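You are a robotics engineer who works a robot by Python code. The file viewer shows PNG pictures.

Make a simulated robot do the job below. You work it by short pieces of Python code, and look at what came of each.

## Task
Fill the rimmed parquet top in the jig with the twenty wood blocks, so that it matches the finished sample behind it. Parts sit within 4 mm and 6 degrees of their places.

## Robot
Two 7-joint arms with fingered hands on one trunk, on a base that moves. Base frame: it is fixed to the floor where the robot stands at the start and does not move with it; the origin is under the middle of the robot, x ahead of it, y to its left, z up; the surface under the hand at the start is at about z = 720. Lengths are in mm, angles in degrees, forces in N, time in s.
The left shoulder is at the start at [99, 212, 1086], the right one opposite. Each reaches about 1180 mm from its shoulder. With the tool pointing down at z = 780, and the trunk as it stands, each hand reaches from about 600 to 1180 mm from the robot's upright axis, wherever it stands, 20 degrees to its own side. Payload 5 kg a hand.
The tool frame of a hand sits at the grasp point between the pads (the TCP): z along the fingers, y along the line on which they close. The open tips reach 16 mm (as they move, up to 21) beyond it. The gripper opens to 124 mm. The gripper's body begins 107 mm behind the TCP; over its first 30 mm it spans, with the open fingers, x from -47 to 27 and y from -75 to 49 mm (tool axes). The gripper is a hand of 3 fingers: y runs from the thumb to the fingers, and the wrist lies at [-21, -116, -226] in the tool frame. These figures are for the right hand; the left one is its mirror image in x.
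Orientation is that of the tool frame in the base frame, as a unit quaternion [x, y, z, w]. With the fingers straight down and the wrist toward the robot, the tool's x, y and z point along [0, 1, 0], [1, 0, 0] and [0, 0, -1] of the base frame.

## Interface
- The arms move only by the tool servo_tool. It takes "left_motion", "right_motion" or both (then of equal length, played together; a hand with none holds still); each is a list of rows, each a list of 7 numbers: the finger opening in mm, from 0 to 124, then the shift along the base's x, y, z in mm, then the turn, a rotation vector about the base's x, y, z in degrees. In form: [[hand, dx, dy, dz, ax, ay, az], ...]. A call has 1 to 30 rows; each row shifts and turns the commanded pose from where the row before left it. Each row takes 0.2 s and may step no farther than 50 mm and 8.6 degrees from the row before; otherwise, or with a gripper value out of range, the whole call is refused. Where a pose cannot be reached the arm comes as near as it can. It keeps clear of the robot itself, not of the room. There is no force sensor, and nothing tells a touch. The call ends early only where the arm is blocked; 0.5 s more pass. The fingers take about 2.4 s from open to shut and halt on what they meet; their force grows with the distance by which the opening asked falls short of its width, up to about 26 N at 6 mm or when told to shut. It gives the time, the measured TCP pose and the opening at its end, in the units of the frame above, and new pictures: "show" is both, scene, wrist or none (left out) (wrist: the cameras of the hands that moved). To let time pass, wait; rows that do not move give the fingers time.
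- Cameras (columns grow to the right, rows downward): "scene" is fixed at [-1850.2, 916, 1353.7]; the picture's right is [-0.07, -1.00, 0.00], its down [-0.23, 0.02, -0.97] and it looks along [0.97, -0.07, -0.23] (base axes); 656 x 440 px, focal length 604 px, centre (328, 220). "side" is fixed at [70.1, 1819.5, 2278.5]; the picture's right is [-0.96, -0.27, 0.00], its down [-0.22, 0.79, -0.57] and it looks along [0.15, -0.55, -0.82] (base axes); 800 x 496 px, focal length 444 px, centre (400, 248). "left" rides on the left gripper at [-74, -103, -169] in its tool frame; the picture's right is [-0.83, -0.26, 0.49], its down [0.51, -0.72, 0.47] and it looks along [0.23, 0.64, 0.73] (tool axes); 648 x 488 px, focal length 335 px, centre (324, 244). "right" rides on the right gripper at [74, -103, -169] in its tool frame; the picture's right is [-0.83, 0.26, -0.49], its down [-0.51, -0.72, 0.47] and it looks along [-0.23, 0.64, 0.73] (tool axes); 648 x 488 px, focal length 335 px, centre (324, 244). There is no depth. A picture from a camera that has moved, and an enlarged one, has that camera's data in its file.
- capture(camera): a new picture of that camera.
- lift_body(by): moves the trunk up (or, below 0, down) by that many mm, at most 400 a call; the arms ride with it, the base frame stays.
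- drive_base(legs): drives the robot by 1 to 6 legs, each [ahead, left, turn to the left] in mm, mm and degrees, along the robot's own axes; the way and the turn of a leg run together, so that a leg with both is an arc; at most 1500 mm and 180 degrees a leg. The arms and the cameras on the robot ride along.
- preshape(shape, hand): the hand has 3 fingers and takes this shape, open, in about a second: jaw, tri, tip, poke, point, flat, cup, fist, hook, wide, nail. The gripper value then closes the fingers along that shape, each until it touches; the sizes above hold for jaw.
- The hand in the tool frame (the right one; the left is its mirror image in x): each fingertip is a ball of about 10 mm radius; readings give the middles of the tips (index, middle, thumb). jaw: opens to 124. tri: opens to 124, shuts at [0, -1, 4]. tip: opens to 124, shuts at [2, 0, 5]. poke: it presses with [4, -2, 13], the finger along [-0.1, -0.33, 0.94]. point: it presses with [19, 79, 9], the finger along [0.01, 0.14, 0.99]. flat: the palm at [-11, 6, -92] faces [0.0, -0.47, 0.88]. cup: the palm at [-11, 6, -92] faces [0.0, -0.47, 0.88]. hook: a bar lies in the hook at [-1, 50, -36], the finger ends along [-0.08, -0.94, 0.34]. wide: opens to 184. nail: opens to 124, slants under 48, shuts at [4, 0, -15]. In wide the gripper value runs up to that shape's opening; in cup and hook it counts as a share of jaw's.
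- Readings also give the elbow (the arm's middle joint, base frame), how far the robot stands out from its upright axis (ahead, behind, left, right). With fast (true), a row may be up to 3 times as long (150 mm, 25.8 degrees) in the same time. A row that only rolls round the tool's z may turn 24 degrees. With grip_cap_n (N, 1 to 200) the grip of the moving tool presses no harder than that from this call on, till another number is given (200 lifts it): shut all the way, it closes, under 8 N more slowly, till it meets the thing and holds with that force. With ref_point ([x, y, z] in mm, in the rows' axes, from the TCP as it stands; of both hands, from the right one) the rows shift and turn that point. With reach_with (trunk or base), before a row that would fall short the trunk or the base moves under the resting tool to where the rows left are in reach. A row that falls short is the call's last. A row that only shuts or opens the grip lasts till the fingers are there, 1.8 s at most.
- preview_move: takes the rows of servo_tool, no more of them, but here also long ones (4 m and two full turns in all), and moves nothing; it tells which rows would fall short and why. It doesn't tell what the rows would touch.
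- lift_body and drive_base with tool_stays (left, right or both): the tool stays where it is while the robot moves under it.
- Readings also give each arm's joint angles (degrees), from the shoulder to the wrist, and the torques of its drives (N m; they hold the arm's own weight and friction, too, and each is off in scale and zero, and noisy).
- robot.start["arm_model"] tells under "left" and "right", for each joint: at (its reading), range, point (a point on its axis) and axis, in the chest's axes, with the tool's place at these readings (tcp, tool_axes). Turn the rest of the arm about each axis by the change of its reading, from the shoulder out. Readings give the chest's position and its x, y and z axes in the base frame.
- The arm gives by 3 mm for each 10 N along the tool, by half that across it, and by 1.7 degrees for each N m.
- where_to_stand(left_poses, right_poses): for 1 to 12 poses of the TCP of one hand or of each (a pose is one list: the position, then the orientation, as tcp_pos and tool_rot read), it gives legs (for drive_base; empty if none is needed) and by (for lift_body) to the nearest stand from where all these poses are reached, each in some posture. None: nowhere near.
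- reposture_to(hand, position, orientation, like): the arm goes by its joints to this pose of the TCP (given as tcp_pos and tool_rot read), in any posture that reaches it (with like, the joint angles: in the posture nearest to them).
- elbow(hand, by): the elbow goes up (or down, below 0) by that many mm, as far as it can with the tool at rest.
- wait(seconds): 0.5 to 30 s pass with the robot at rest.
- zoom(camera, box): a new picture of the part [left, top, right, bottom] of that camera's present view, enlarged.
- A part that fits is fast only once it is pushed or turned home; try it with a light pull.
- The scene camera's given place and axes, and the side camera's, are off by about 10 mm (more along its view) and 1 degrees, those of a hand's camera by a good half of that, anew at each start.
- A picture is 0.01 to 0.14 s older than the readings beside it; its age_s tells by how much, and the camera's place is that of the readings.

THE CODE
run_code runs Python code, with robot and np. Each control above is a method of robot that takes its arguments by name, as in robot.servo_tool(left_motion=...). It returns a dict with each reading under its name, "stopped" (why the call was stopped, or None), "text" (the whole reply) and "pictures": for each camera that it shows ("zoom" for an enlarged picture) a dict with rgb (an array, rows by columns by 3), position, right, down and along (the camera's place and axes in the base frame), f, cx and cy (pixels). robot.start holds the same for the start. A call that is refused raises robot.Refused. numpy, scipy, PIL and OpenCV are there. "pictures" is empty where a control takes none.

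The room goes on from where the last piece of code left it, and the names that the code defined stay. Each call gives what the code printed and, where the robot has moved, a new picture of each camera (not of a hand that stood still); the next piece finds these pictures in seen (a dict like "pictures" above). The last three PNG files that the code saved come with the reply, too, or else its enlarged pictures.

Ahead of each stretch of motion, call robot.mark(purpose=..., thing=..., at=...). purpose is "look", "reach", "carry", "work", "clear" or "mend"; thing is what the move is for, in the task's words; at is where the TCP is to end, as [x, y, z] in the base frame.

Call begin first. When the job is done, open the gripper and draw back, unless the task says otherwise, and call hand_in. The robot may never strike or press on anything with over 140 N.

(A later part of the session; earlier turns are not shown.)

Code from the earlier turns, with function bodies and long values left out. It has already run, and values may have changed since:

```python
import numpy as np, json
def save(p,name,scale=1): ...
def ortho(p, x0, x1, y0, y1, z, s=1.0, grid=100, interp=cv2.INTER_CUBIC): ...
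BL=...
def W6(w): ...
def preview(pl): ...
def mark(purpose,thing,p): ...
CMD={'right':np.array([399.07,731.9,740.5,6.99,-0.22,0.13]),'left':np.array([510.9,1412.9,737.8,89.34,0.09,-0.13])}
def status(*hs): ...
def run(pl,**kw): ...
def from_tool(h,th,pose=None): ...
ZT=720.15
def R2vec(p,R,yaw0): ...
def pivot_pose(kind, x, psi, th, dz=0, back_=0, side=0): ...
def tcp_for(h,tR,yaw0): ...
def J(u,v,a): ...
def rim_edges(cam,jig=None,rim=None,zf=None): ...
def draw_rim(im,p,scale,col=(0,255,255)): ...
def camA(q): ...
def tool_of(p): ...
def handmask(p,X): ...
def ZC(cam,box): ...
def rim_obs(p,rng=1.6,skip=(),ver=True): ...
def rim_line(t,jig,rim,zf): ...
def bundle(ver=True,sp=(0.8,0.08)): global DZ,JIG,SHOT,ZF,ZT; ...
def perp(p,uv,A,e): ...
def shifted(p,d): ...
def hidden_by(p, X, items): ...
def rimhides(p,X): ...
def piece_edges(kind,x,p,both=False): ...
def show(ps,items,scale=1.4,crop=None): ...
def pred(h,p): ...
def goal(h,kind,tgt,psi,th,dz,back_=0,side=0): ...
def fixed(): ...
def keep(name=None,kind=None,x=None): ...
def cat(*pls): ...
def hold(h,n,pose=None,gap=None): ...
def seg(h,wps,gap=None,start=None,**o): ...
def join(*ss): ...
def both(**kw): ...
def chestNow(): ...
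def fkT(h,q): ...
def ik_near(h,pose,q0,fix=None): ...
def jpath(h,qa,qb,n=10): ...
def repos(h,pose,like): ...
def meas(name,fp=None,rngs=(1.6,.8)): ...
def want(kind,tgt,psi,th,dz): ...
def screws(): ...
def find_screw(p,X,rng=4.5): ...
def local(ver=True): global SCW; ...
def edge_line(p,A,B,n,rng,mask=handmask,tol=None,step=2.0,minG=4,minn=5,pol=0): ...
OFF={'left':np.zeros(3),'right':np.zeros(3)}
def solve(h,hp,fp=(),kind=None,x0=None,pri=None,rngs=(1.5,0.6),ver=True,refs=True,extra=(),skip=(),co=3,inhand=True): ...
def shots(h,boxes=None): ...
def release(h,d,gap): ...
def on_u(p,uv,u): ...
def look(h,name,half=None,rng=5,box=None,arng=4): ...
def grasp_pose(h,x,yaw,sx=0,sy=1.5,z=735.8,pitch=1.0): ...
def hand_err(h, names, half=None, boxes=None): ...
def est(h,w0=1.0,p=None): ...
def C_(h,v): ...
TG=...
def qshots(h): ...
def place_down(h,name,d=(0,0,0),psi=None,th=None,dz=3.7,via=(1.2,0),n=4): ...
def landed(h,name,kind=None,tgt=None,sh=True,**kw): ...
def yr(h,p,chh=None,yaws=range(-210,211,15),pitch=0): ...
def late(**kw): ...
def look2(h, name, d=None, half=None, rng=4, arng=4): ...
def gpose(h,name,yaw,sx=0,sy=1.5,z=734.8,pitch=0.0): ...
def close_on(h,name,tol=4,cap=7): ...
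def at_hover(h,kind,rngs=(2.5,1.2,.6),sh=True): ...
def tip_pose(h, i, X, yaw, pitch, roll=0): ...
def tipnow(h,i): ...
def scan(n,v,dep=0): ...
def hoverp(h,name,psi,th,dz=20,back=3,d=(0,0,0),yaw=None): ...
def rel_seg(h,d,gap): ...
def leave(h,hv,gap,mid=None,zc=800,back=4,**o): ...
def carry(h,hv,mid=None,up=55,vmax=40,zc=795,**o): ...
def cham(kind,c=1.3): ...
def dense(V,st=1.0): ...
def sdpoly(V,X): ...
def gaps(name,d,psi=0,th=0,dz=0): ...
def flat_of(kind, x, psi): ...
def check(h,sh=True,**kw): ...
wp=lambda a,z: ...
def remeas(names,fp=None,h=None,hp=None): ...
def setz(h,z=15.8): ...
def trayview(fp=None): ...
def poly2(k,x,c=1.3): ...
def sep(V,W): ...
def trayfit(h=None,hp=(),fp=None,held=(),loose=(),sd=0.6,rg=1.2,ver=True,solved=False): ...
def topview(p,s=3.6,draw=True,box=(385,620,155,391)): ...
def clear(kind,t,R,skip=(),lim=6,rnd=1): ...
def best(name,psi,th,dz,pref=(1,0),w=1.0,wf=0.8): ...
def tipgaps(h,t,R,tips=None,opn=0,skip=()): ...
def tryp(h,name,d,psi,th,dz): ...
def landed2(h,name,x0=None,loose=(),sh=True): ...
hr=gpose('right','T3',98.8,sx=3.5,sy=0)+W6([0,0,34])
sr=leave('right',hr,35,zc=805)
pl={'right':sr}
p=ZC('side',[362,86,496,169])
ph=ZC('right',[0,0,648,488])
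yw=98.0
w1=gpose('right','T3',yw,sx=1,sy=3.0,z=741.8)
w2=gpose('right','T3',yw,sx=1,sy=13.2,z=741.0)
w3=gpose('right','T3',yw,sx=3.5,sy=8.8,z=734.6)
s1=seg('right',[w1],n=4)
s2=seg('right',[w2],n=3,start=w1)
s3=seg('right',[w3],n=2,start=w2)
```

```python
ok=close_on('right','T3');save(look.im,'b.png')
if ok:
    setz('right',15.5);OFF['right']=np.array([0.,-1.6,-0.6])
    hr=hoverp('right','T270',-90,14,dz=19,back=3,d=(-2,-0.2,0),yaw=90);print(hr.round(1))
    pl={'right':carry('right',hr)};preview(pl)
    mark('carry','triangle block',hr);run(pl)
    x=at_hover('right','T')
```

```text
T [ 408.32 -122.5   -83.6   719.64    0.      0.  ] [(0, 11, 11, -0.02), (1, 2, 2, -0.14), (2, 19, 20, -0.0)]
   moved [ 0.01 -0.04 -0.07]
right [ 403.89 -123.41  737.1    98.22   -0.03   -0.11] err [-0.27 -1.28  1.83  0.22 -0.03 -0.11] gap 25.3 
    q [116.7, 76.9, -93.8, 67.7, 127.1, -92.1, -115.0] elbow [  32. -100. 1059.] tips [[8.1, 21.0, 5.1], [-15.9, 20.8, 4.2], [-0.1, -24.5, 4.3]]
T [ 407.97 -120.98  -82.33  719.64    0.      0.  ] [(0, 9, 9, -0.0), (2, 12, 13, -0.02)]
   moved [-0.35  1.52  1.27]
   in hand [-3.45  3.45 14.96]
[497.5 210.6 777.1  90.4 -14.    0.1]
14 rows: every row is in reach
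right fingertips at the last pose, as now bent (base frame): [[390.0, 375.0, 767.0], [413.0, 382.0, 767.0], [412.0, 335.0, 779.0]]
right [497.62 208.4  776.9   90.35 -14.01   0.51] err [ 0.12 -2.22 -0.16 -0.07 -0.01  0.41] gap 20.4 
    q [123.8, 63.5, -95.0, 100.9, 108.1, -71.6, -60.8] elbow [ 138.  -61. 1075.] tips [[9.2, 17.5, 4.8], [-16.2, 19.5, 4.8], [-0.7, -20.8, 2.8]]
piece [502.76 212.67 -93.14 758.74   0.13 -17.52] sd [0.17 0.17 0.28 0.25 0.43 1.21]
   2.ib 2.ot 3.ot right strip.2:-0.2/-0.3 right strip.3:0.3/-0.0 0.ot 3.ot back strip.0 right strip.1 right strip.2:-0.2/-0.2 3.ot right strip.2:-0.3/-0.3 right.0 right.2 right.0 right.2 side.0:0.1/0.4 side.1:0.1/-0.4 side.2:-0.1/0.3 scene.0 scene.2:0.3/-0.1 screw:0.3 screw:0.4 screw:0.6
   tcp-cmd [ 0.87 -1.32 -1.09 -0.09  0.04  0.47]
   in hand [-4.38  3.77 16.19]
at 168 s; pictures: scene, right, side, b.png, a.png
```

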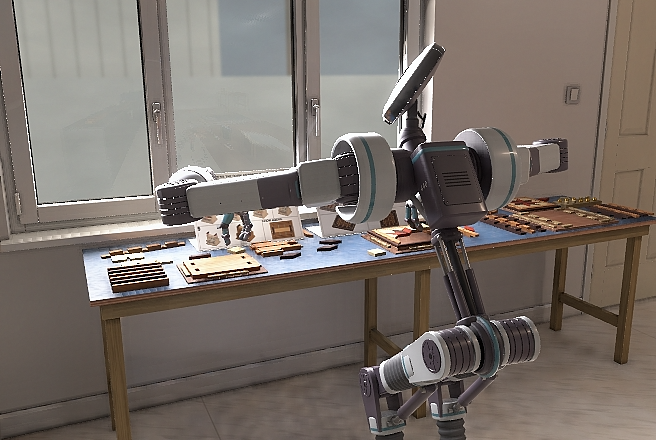

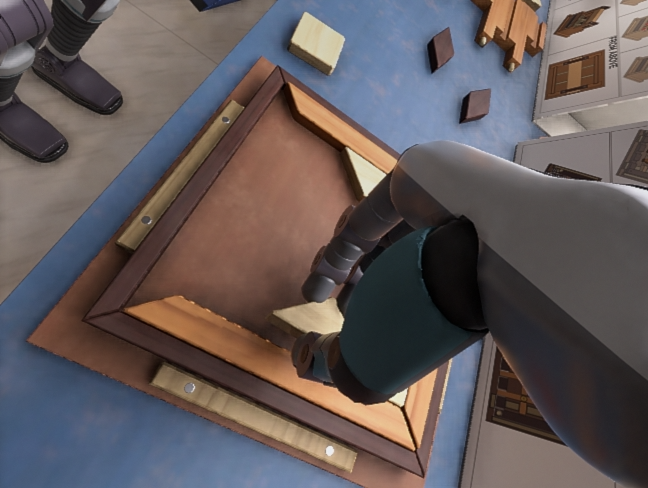

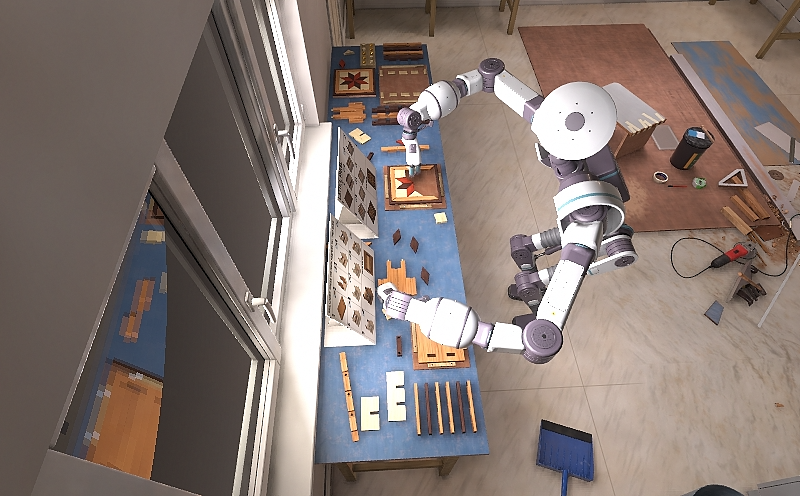

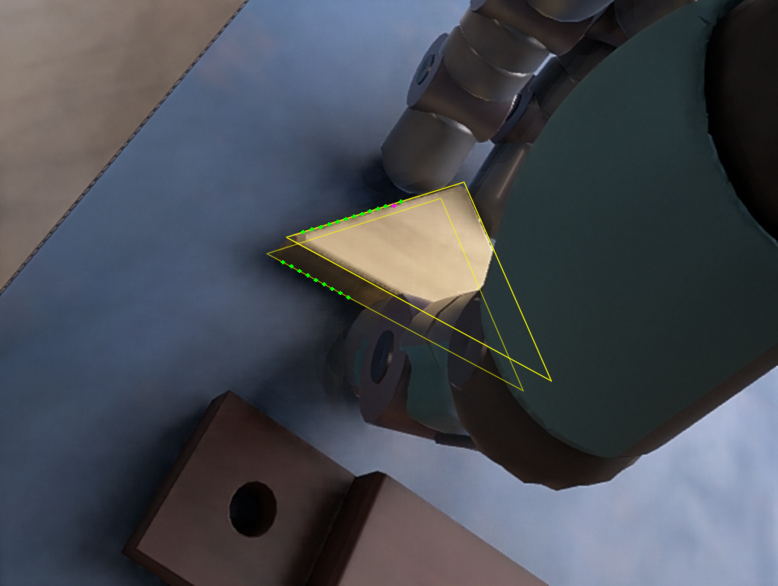

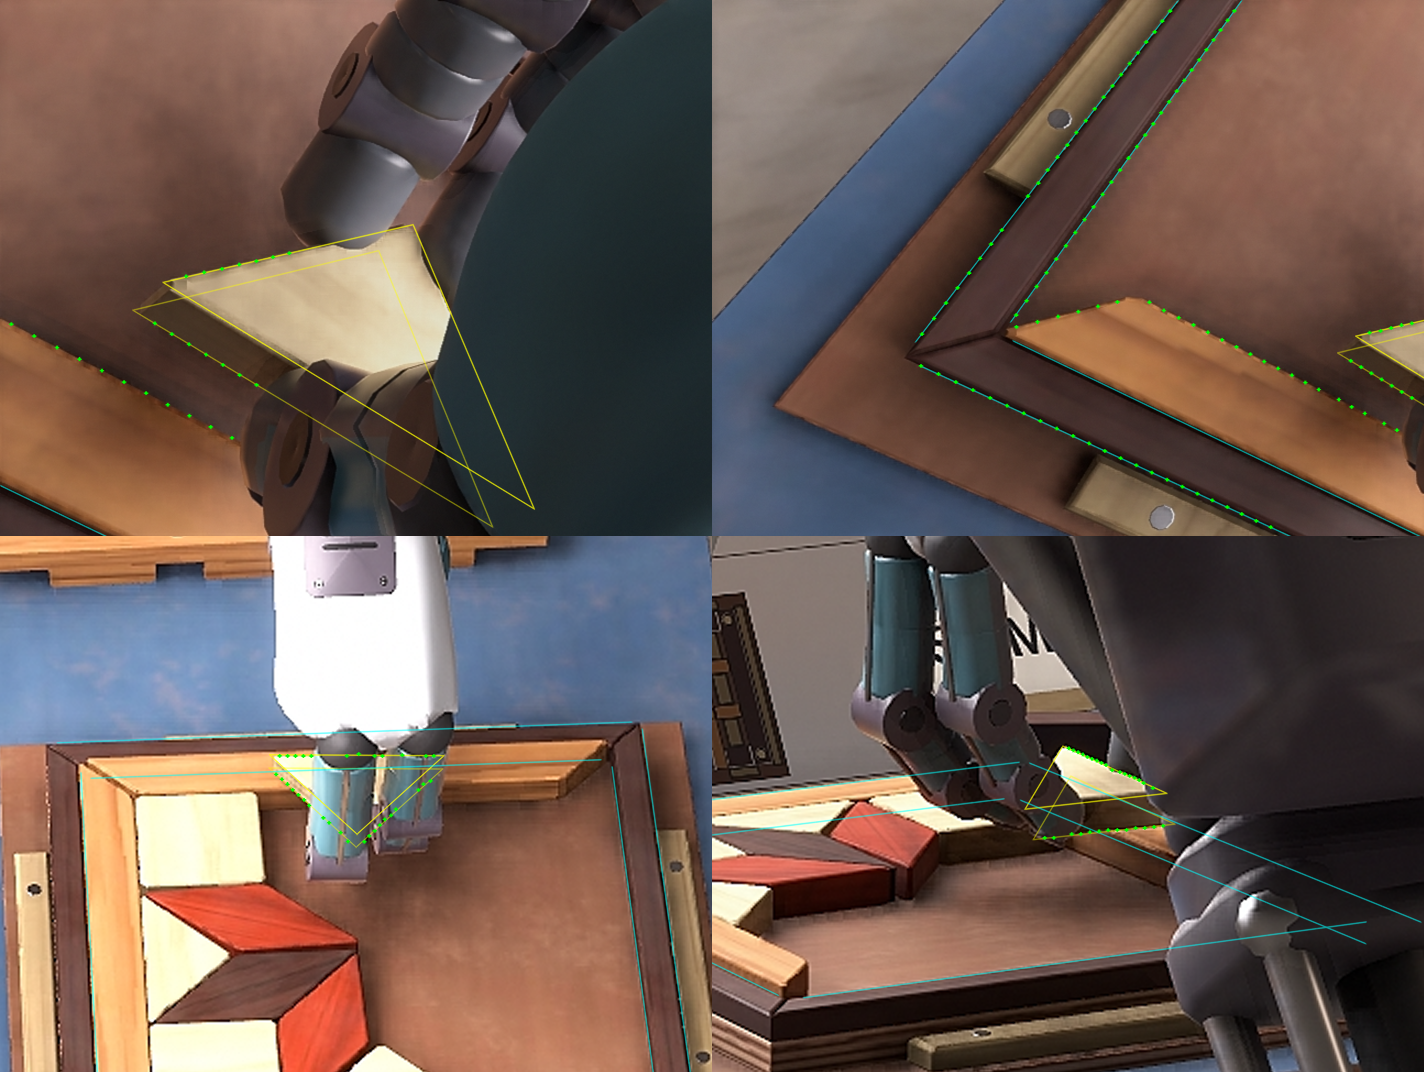

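```python
s=place_down('right','T270',(-2.0,-0.1,0),psi=-90,th=17,dz=2.4,via=(1.2,0),n=4)
mark('carry','triangle block',s[0][-1]);run({'right':s})
x,e=check('right');print(tipgaps('right',*solve.tool))
```

```text
right [496.99 204.7  761.7   93.6  -13.41   0.32] err [ 1.12 -2.45 -0.91 -0.04  0.07  0.09] gap 22.6 
    q [122.3, 63.5, -94.8, 100.3, 108.5, -71.6, -65.3] elbow [ 140.  -65. 1069.] tips [[8.9, 17.1, 2.6], [-15.1, 20.1, 4.6], [0.9, -22.4, 3.3]]
piece [499.27 208.98 -85.54 743.67  -0.22 -21.65] sd [0.16 0.18 0.37 0.28 0.45 1.34]
   2.ib 2.ot right strip.2:-0.6/-0.6 right strip.3 0.ot back strip.0 right strip.1:-0.4/-0.4 right strip.2:-0.6/-0.6 right strip.2:-0.6/-0.6 right.0:0.0/-0.2 right.2:-0.0/-0.3 right.0:-0.1/-0.4 right.2:0.2/-0.3 side.0:0.5/-0.1 side.1:-0.9/-0.1 side.2:-1.0/0.2 scene.0 scene.1:-0.7/-0.2 scene.2:0.4/1.1 screw:0.3 screw:0.2 screw:0.0 screw:0.2
   tcp-cmd [ 0.82 -1.15 -1.12  0.13 -0.03  0.19]
   off [-1.65 -0.51  4.38 -0.64]
   gaps now {'right strip': 5.1}  flat [499.7 203.4 -85.5] {'Q315': 5.9, 'right strip': -3.3}
{'index': (3.2, 'floor'), 'middle': (2.3, 'floor'), 'thumb': (2.5, 'right strip')}
at 169 s; pictures: scene, right, side, a.png
```

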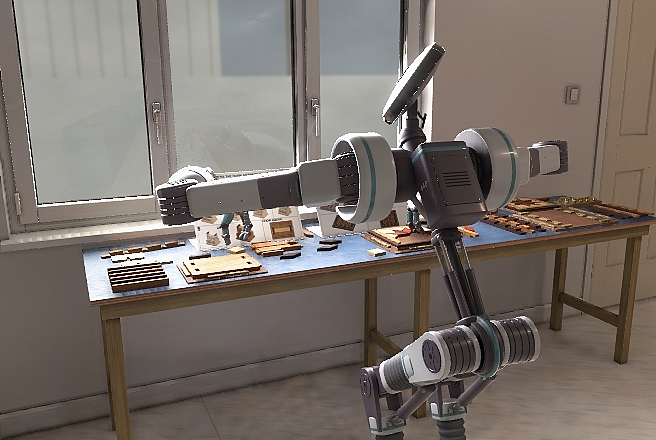

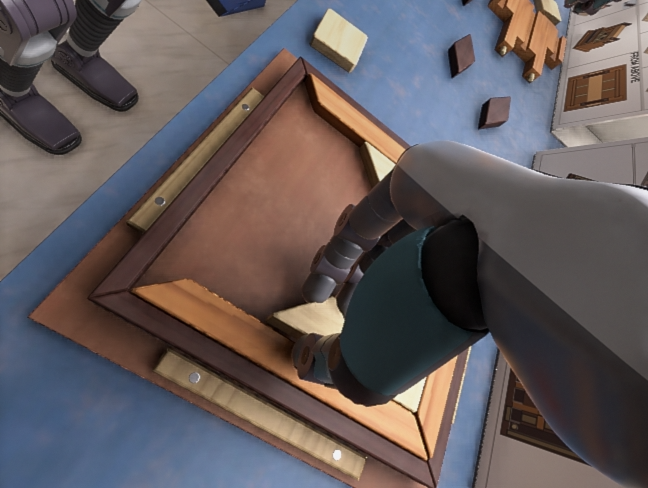

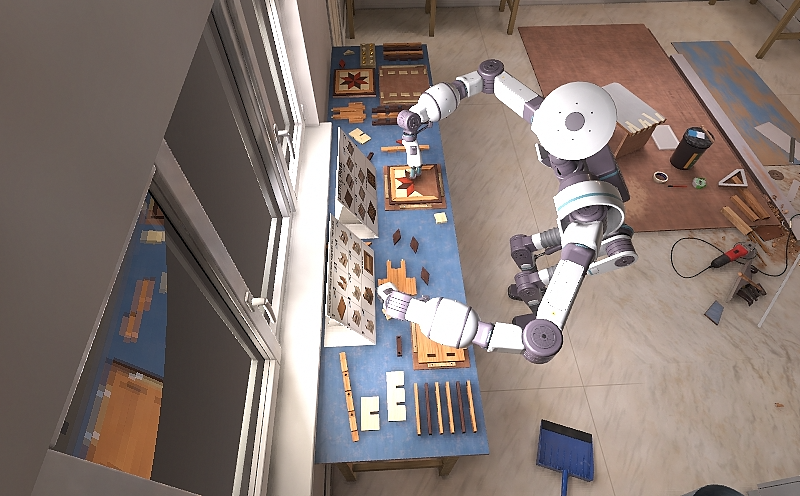

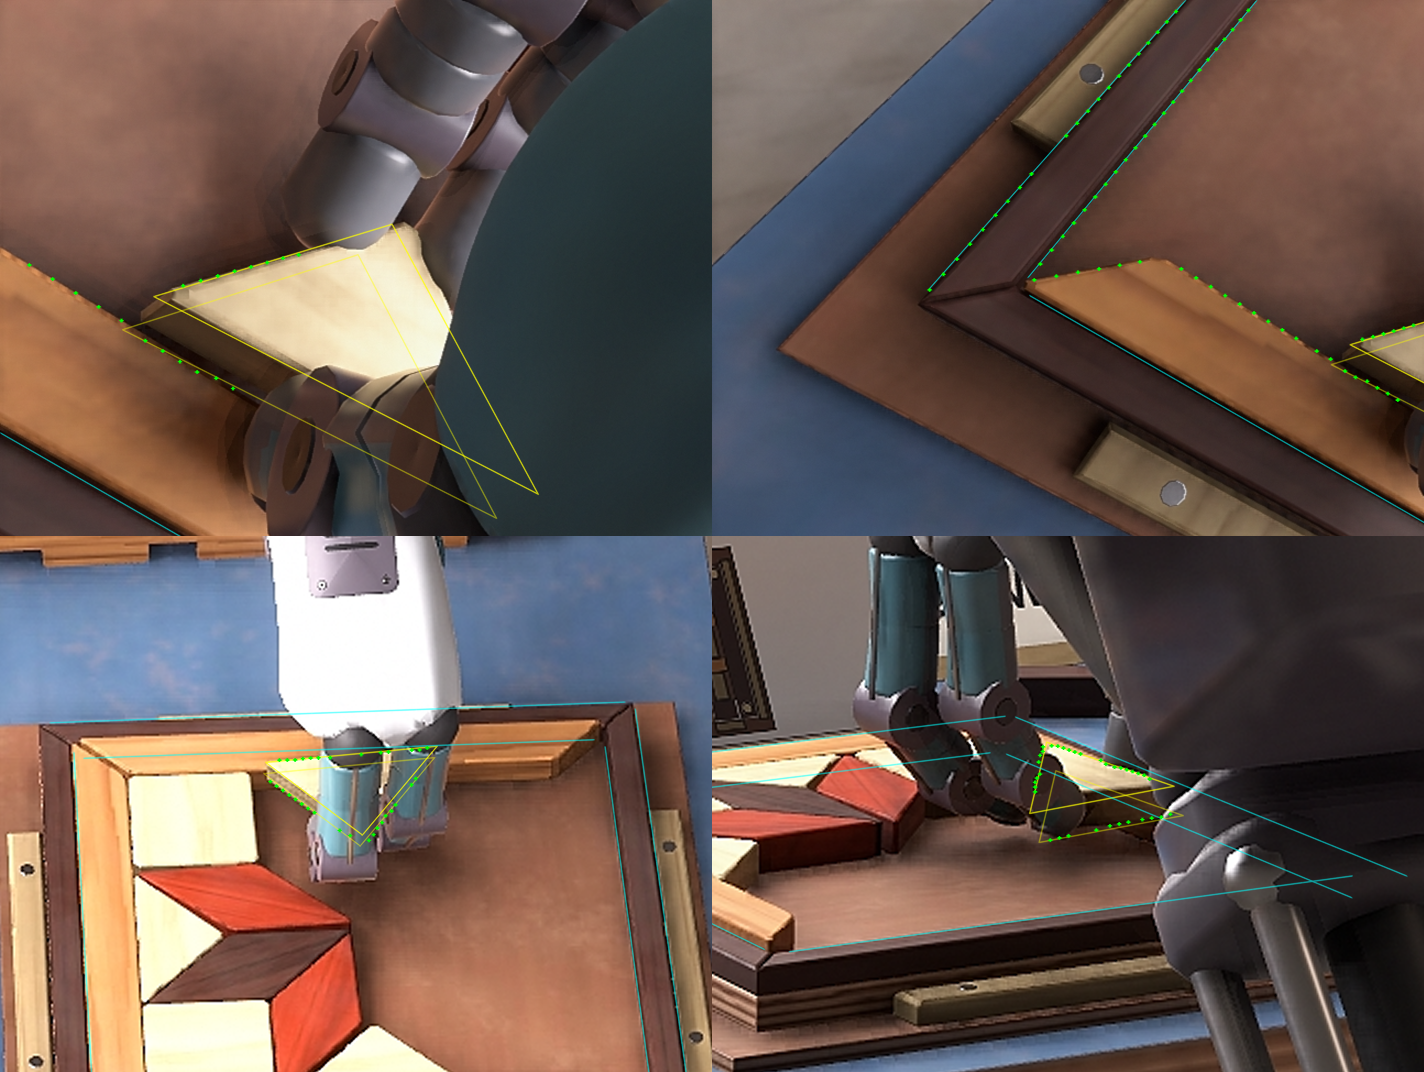

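```python
release('right',[0,0,0],33)
y=landed2('right','T270',x0=TG['T270'][1][:3]+[-2,0,0])
save(np.hstack([topview(trayfit.ps[0]),topview(trayfit.ps[-2])]),'b.png')
```

```text
right [497.03 204.8  762.1   93.49 -13.41   0.31] err [ 1.15 -2.35 -0.51 -0.16  0.07  0.08] gap 34.9 
    q [122.3, 63.5, -94.8, 100.3, 108.5, -71.6, -65.2] elbow [ 140.  -65. 1069.] tips [[8.1, 25.3, 3.7], [-16.1, 26.6, 5.3], [-1.0, -27.3, 2.4]]
piece [499.49 206.27 271.96 737.65  -0.29  -0.81] sd [0.14 0.14 0.21 0.15 0.39 0.69]
   2.ib 2.ot right strip.2:-0.5/-0.5 right strip.3 0.ot back strip.0 right strip.1:-0.3/-0.3 right strip.2:-0.5/-0.5 right strip.2:-0.5/-0.5 right.2 right.1 right.2 right.1 right.2 side.0:-0.1/0.2 side.1:-0.3/0.6 side.2:-0.3/0.2 scene.0 scene.1:-0.7/-0.1 scene.2:0.1/-0.4 screw:0.3 screw:0.3 screw:0.1 screw:0.3
   tcp-cmd [ 0.82 -1.09 -0.8   0.06 -0.07  0.15]
Q45          off [ 1.8  1.4 -0.1] moved [ 0. -0.  0.] 
T0           off [ 1.8  1.9 -0.1] moved [-0. -0.  0.] 
R0           off [0.6 1.5 0.8] moved [ 0.1 -0.1  0.2] 
Q315         off [ 1.8  0.1 -0.1] moved [ 0.1 -0.   0.4] si2
T90          off [-2.2  0.8  0.3] moved [ 0.3 -0.2  0.1] si1 sc2
left strip   off [ 0.7  0.6 -0. ] moved [ 0.2 -0.2  0. ] si1 si2 sc2
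back strip   off [ 1.  -0.1  0. ] moved [-0.1 -0.  -0. ] 
right strip  off [ 0.1  0.1 -0. ] moved [ 0.4  0.5 -0. ] ri2 ri3 ri2 ri2 si2 si3
R1           off [2.5 2.6 1.1] moved [0.3 0.1 0.2] si1 sc1
R7           off [1.4 0.6 2.3] moved [ 0.3  0.4 -0.1] si2 sc2
T270         off [-3.4  0.9  1.7] moved [ 0.  -0.1 -0.2] ri2 ri1 ri2 ri1 ri2 si1 si2 sc2
at 170 s; pictures: scene, right, side, a.png, b.png
```

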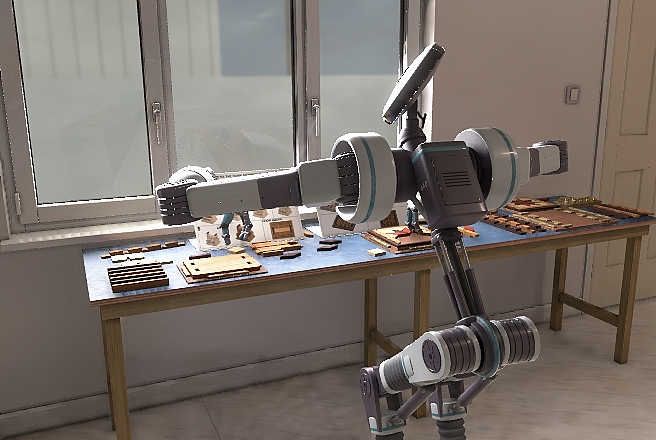

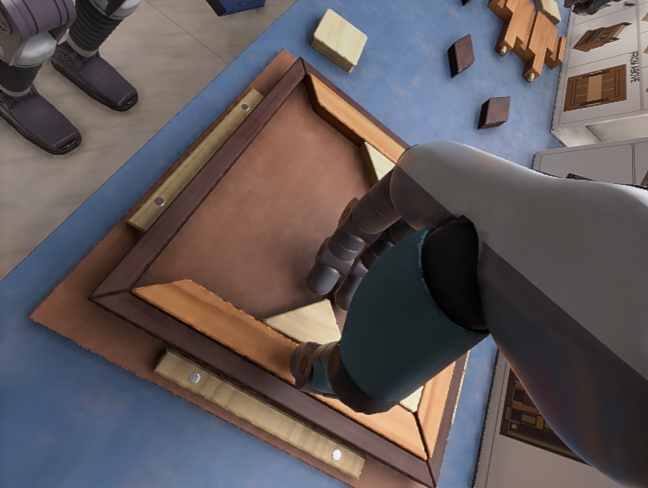

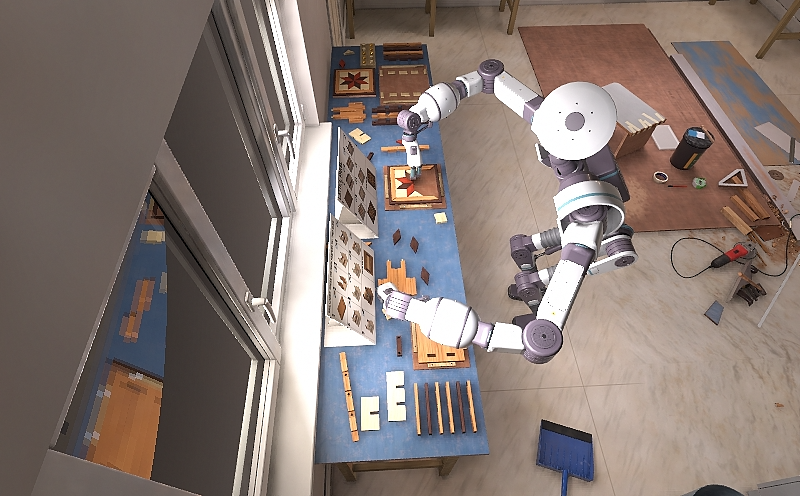

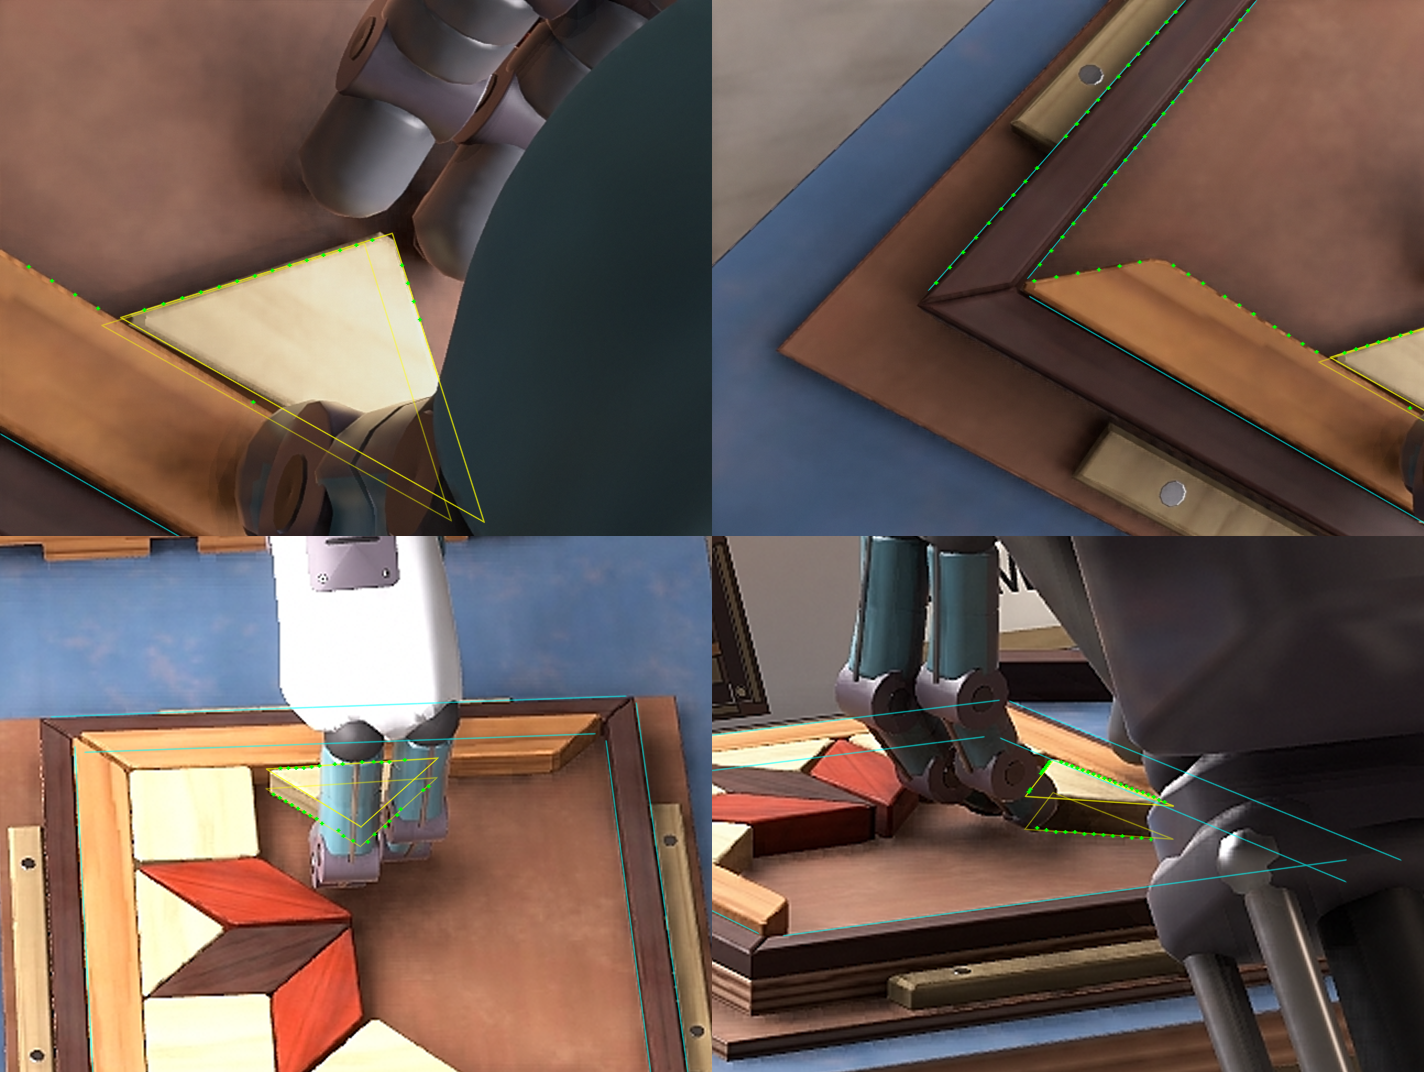

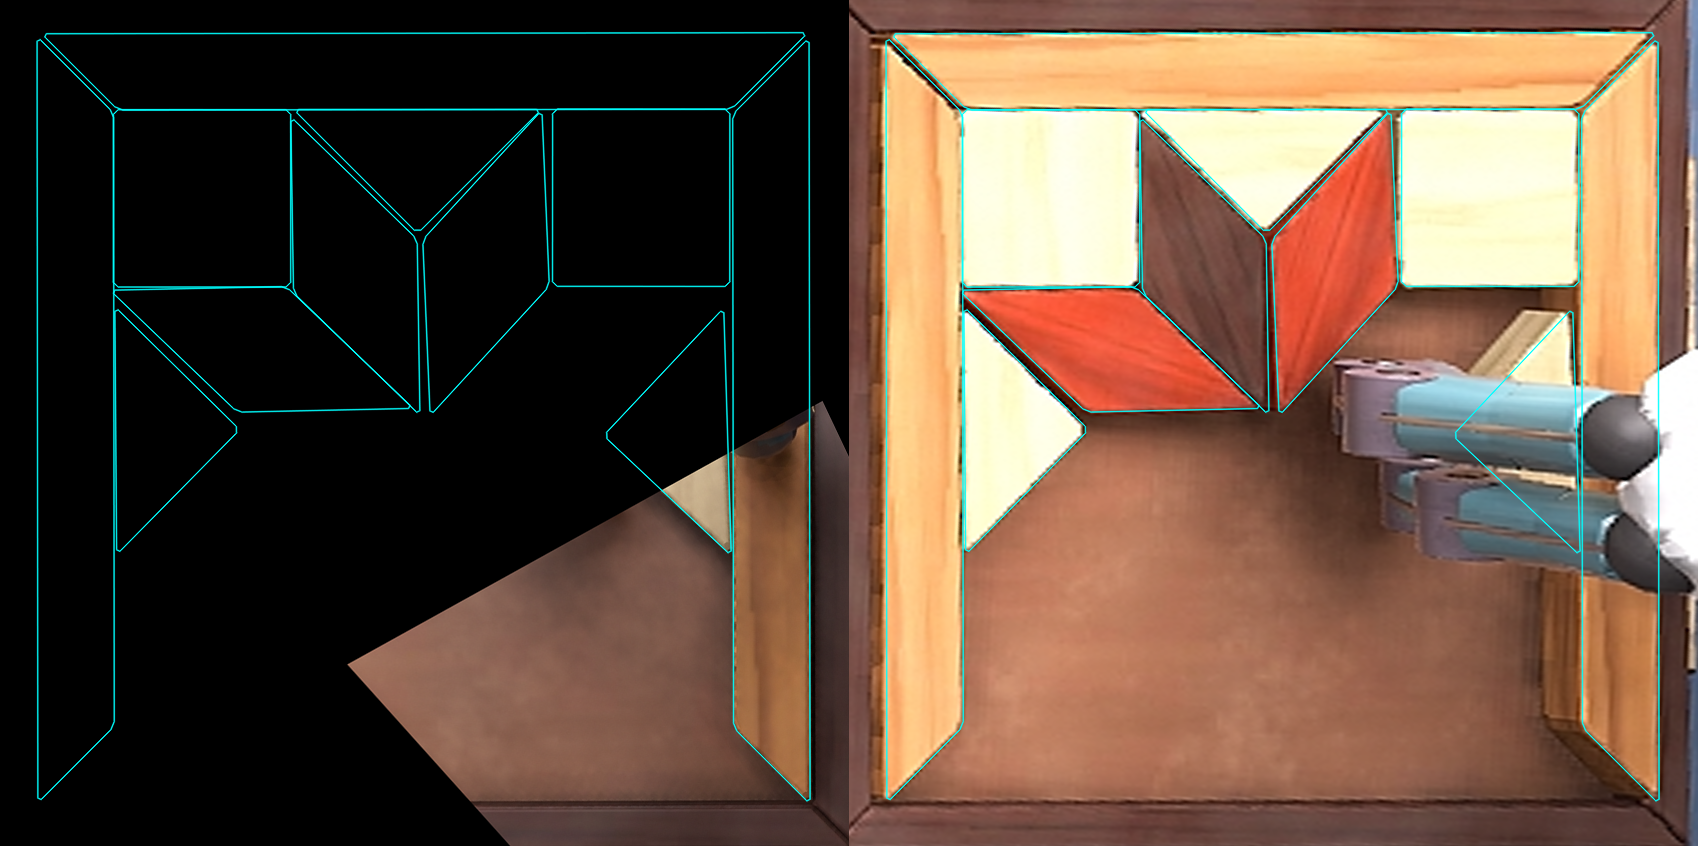

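```python
t0=tipnow('right',3);print(t0.round(1))
b=tip_pose('right',3,[501.3,222.4,t0[2]],CMD['right'][3]-2,CMD['right'][4])
mark('work','triangle block',b);run({'right':seg('right',[b],n=3)})
y=landed2('right','T270',x0=TG['T270'][1][:3]+[-2,-.5,0])
hr=gpose('right','D2',-18.4,sx=-4.3)+W6([0,0,30])
sr=leave('right',hr,42,zc=805);pl={'right':sr};preview(pl);print(sr[0][::2].round())
```

```text
[499.1 230.4 751.4]
right [498.33 197.48 762.5   91.73 -13.37   0.33] err [ 1.16 -1.72 -0.1   0.08  0.11  0.33] gap 35.1 
    q [122.1, 63.9, -94.6, 99.7, 108.4, -71.4, -64.4] elbow [ 133.  -68. 1069.] tips [[8.1, 25.8, 4.3], [-16.1, 26.6, 5.3], [-1.0, -27.3, 2.4]]
piece [501.76 204.46 269.69 737.67  -0.4   -0.66] sd [0.28 0.3  0.45 0.22 0.56 0.75]
   2.ib 2.ot right strip.2 right strip.3 0.ot back strip.0 right strip.2 right.2 right.2:0.2/-0.1 side.1:-0.3/0.2 side.2:-0.8/1.0 scene.0 scene.2:0.1/-0.4 screw:0.3 screw:0.2 screw:0.1 screw:0.3
   tcp-cmd [ 1.76 -1.04 -0.66  0.19 -0.06  0.46]
Q45          off [ 1.8  1.4 -0. ] moved [0.  0.  0.1] 
T0           off [ 1.8  1.9 -0.1] moved [-0. -0.  0.] 
R0           off [0.6 1.5 0.9] moved [ 0.  -0.   0.1] 
Q315         off [1.8 0.1 0. ] moved [-0.  -0.   0.2] si2 sc2
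T90          off [-2.2  0.9  0.4] moved [0. 0. 0.] si1
left strip   off [0.9 0.6 0. ] moved [ 0.1 -0.   0. ] si1 si2 sc2
back strip   off [ 0.9 -0.1 -0. ] moved [-0. -0. -0.] 
right strip  off [ 0.2  0.1 -0.1] moved [ 0.1 -0.  -0.1] ri2 ri3 ri2 si2 si3
R1           off [2.5 2.5 1.2] moved [ 0.  -0.   0.1] si1 sc1
R7           off [1.5 0.7 2.3] moved [ 0.1  0.1 -0. ] si2 sc2
T270         off [-1.  -0.7 -0.4] moved [0.1 0.2 0. ] ri2 ri2 si1 sc2
17 rows: every row is in reach
right fingertips at the last pose, as now bent (base frame): [[325.0, 751.0, 761.0], [325.0, 727.0, 760.0], [272.0, 742.0, 762.0]]
[[497. 199. 763.  92. -13.   0.]
 [498. 224. 788.  85. -11.   0.]
 [502. 277. 800.  70.  -9.   0.]
 [505. 330. 804.  55.  -7.   0.]
 [508. 383. 805.  40.  -5.   0.]
 [512. 437. 804.  25.  -4.   0.]
 [515. 491. 801.  10.  -3.   0.]
 [518. 547. 794.  -5.  -1.   0.]
 [521. 598. 774. -17.  -0.   0.]]
at 171 s; pictures: scene, right, side, a.png
```

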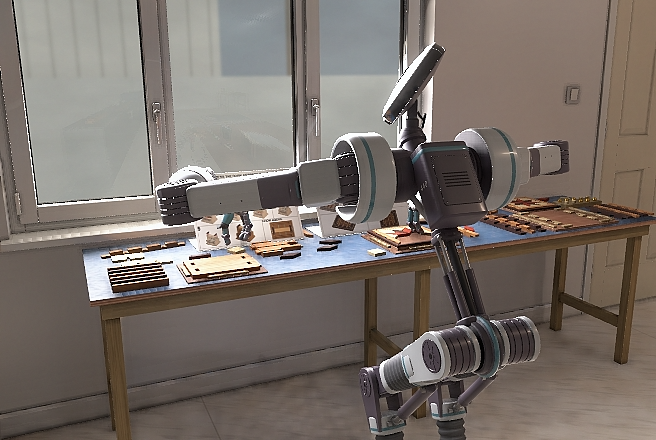

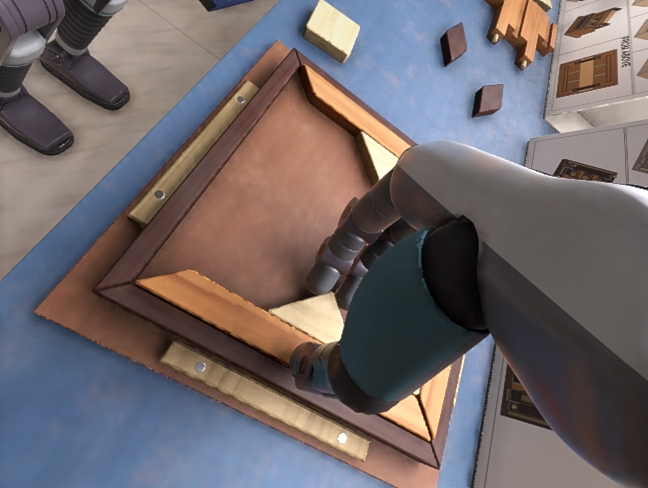

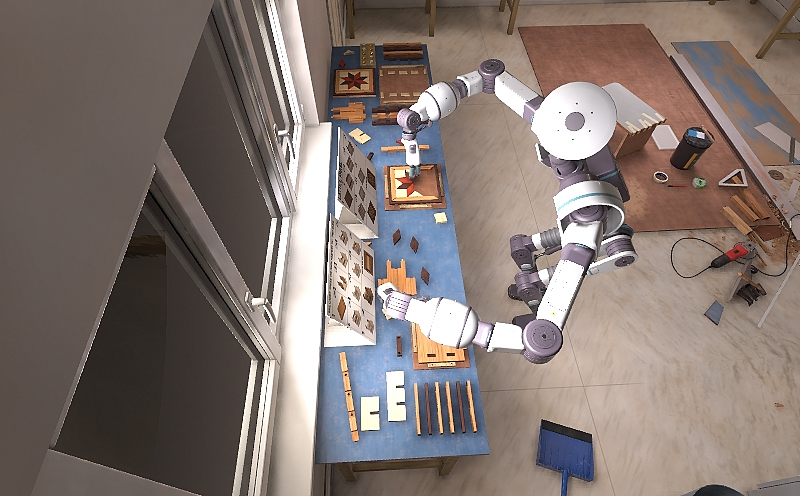

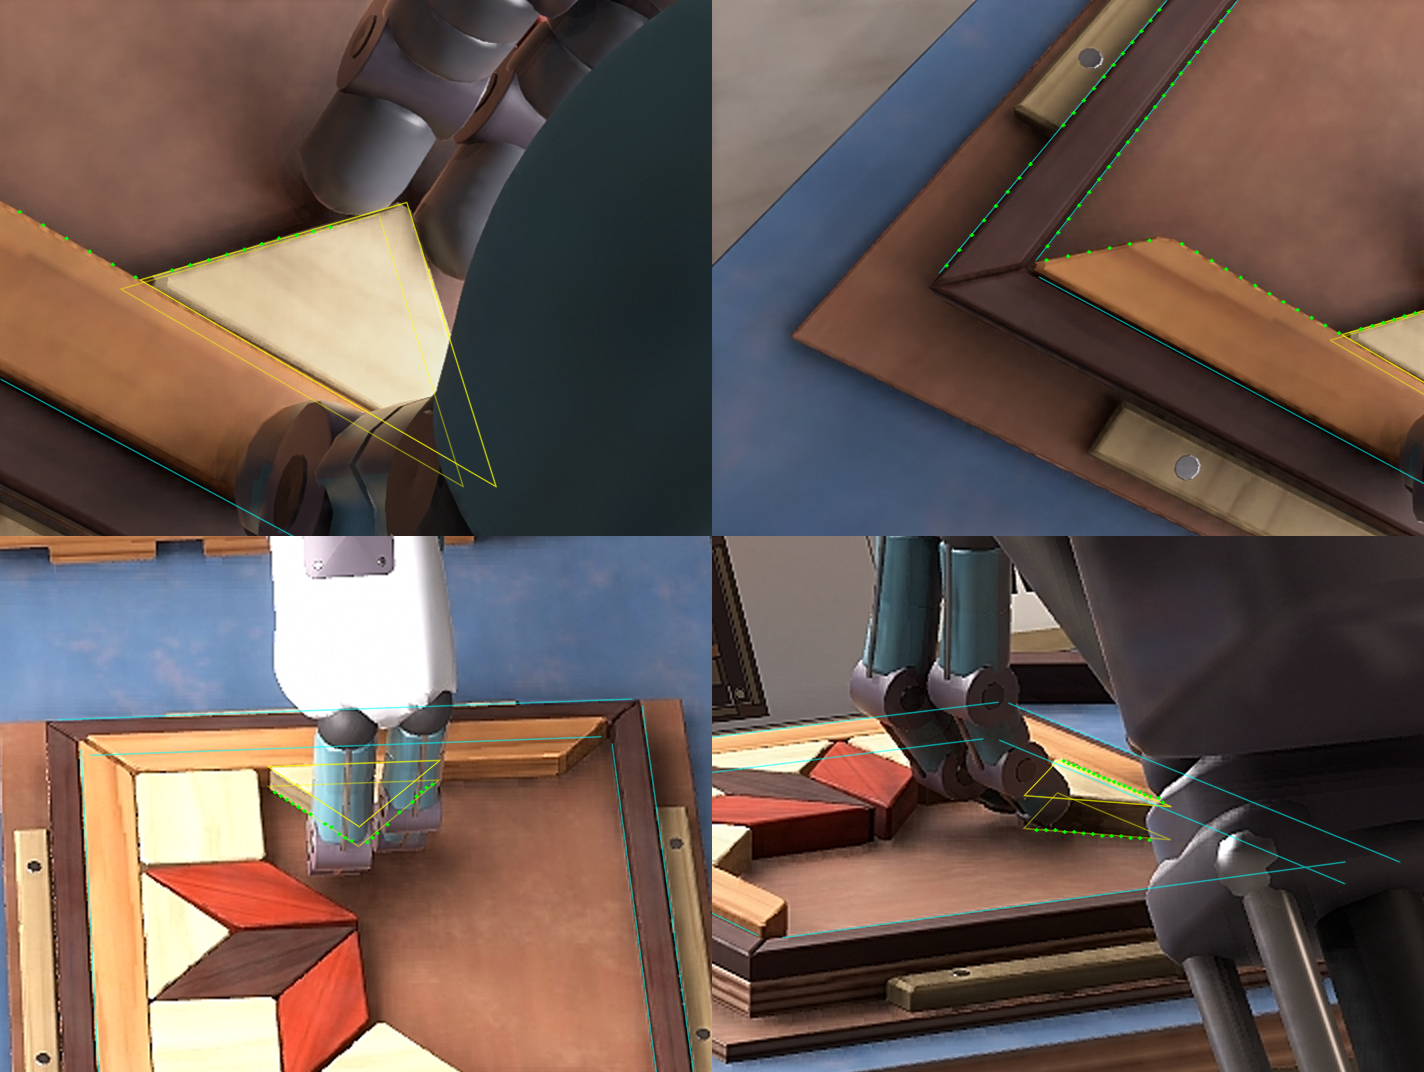

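```python
OFF['right']=np.array([0.,-0.8,-1.0])
hr=gpose('right','D2',-18.4,sx=-4.3)+W6([0,0,30])
sr=leave('right',hr,42,zc=805);pl={'right':sr}
mark('reach','dark rhombus block',hr);run(pl)
est('right');x=look('right','D2',half=60);save(look.im,'a.png');print(OFF)
```

```text
right [523.05 606.64 766.6  -18.36  -0.    -0.16] err [-0.78 -1.    0.8   0.04 -0.   -0.16] gap 42.2 
    q [121.5, 22.4, -97.0, 114.7, 47.1, -95.3, 107.6] elbow [ 364.  186. 1043.] tips [[7.8, 31.3, 5.1], [-15.8, 31.0, 5.3], [-0.1, -31.1, 3.0]]
R [526.2  611.19 -85.93 719.64   0.     0.  ] [(0, 16, 16, -0.0), (1, 20, 20, -0.0), (2, 20, 20, -0.0), (3, 3, 5, -0.3)]
   moved [ 2.43 -0.2  -0.  ]
{'left': array([-0.36,  0.79,  0.57]), 'right': array([ 0.04, -0.78, -0.16])}
at 175 s; pictures: scene, right, side, a.png
```

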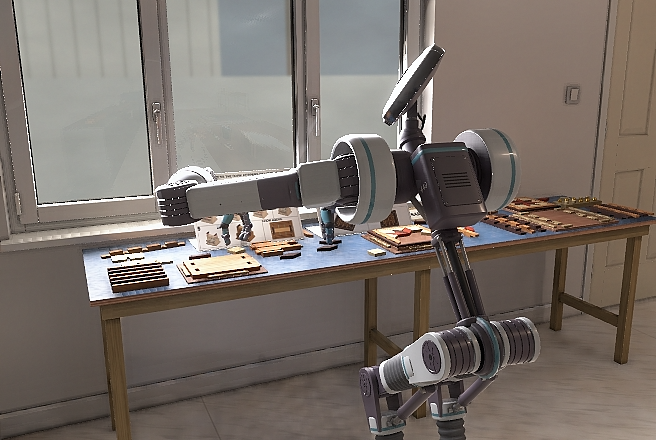

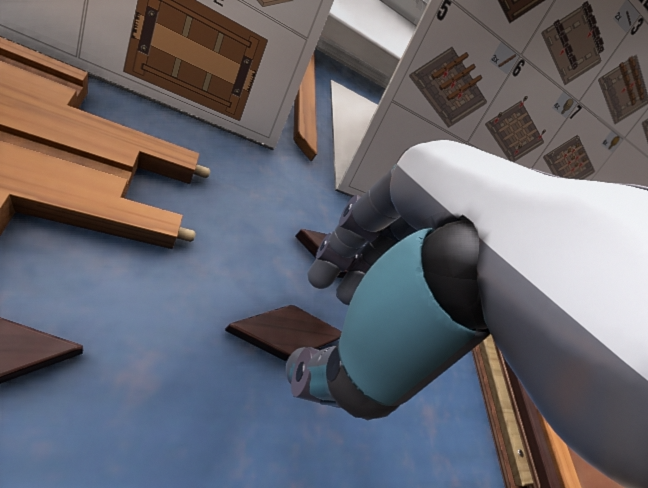

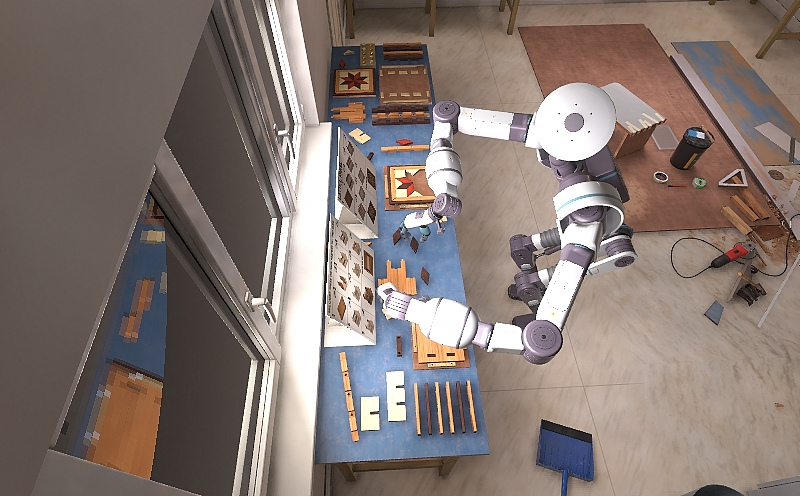

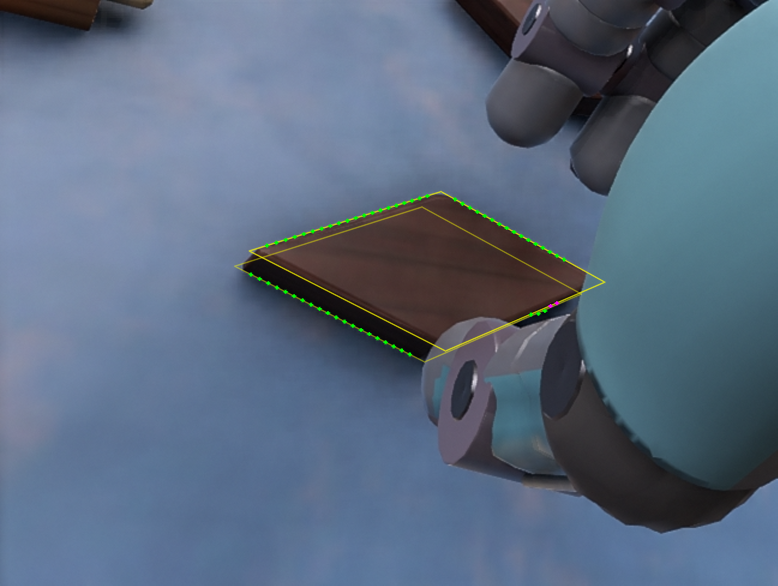

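```python
OFF['right']=np.array([-0.3,-0.8,-1.0]);x=look('right','D2',half=60)
g=gpose('right','D2',-18.4,sx=-4.3,z=734.4);run({'right':seg('right',[g],n=4)})
ok=close_on('right','D2');save(look.im,'b.png')
print(ok)
```

```text
R [525.74 611.32 -86.06 719.64   0.     0.  ] [(0, 16, 16, -0.03), (1, 20, 20, 0.01), (2, 20, 20, -0.01), (3, 3, 3, 0.03)]
   moved [-0.45  0.12 -0.13]
right [526.   607.22 736.9  -18.2    0.08  -0.08] err [-0.11 -0.34  1.5   0.2   0.08 -0.08] gap 42.2 
    q [119.8, 22.2, -98.9, 113.5, 44.6, -93.6, 108.2] elbow [ 366.  186. 1030.] tips [[7.7, 29.6, 4.4], [-15.8, 31.0, 5.3], [-0.1, -31.1, 3.0]]
R [524.95 612.04 -85.97 719.64   0.     0.  ] [(0, 7, 8, -0.14), (1, 20, 20, 0.01), (2, 17, 17, -0.02), (3, 1, 1, 0.07)]
   moved [-0.79  0.73  0.09]
right [525.46 606.56 736.2  -18.2   -0.08  -0.08] err [-0.65 -1.    0.8   0.2  -0.08 -0.08] gap 30.2 
    q [119.8, 22.3, -98.9, 113.5, 44.8, -93.5, 108.1] elbow [ 366.  186. 1030.] tips [[8.3, 23.2, 5.1], [-15.5, 24.6, 5.1], [-0.3, -28.5, 4.4]]
R [526.67 611.45 -84.84 719.64   0.     0.  ] [(0, 1, 2, -0.39), (1, 18, 18, -0.0), (2, 17, 17, -0.0), (3, 1, 3, -0.46)]
   moved [ 1.72 -0.59  1.13]
   in hand [ 4.72 -0.66 14.76]
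True
at 177 s; pictures: scene, right, side, b.png
```

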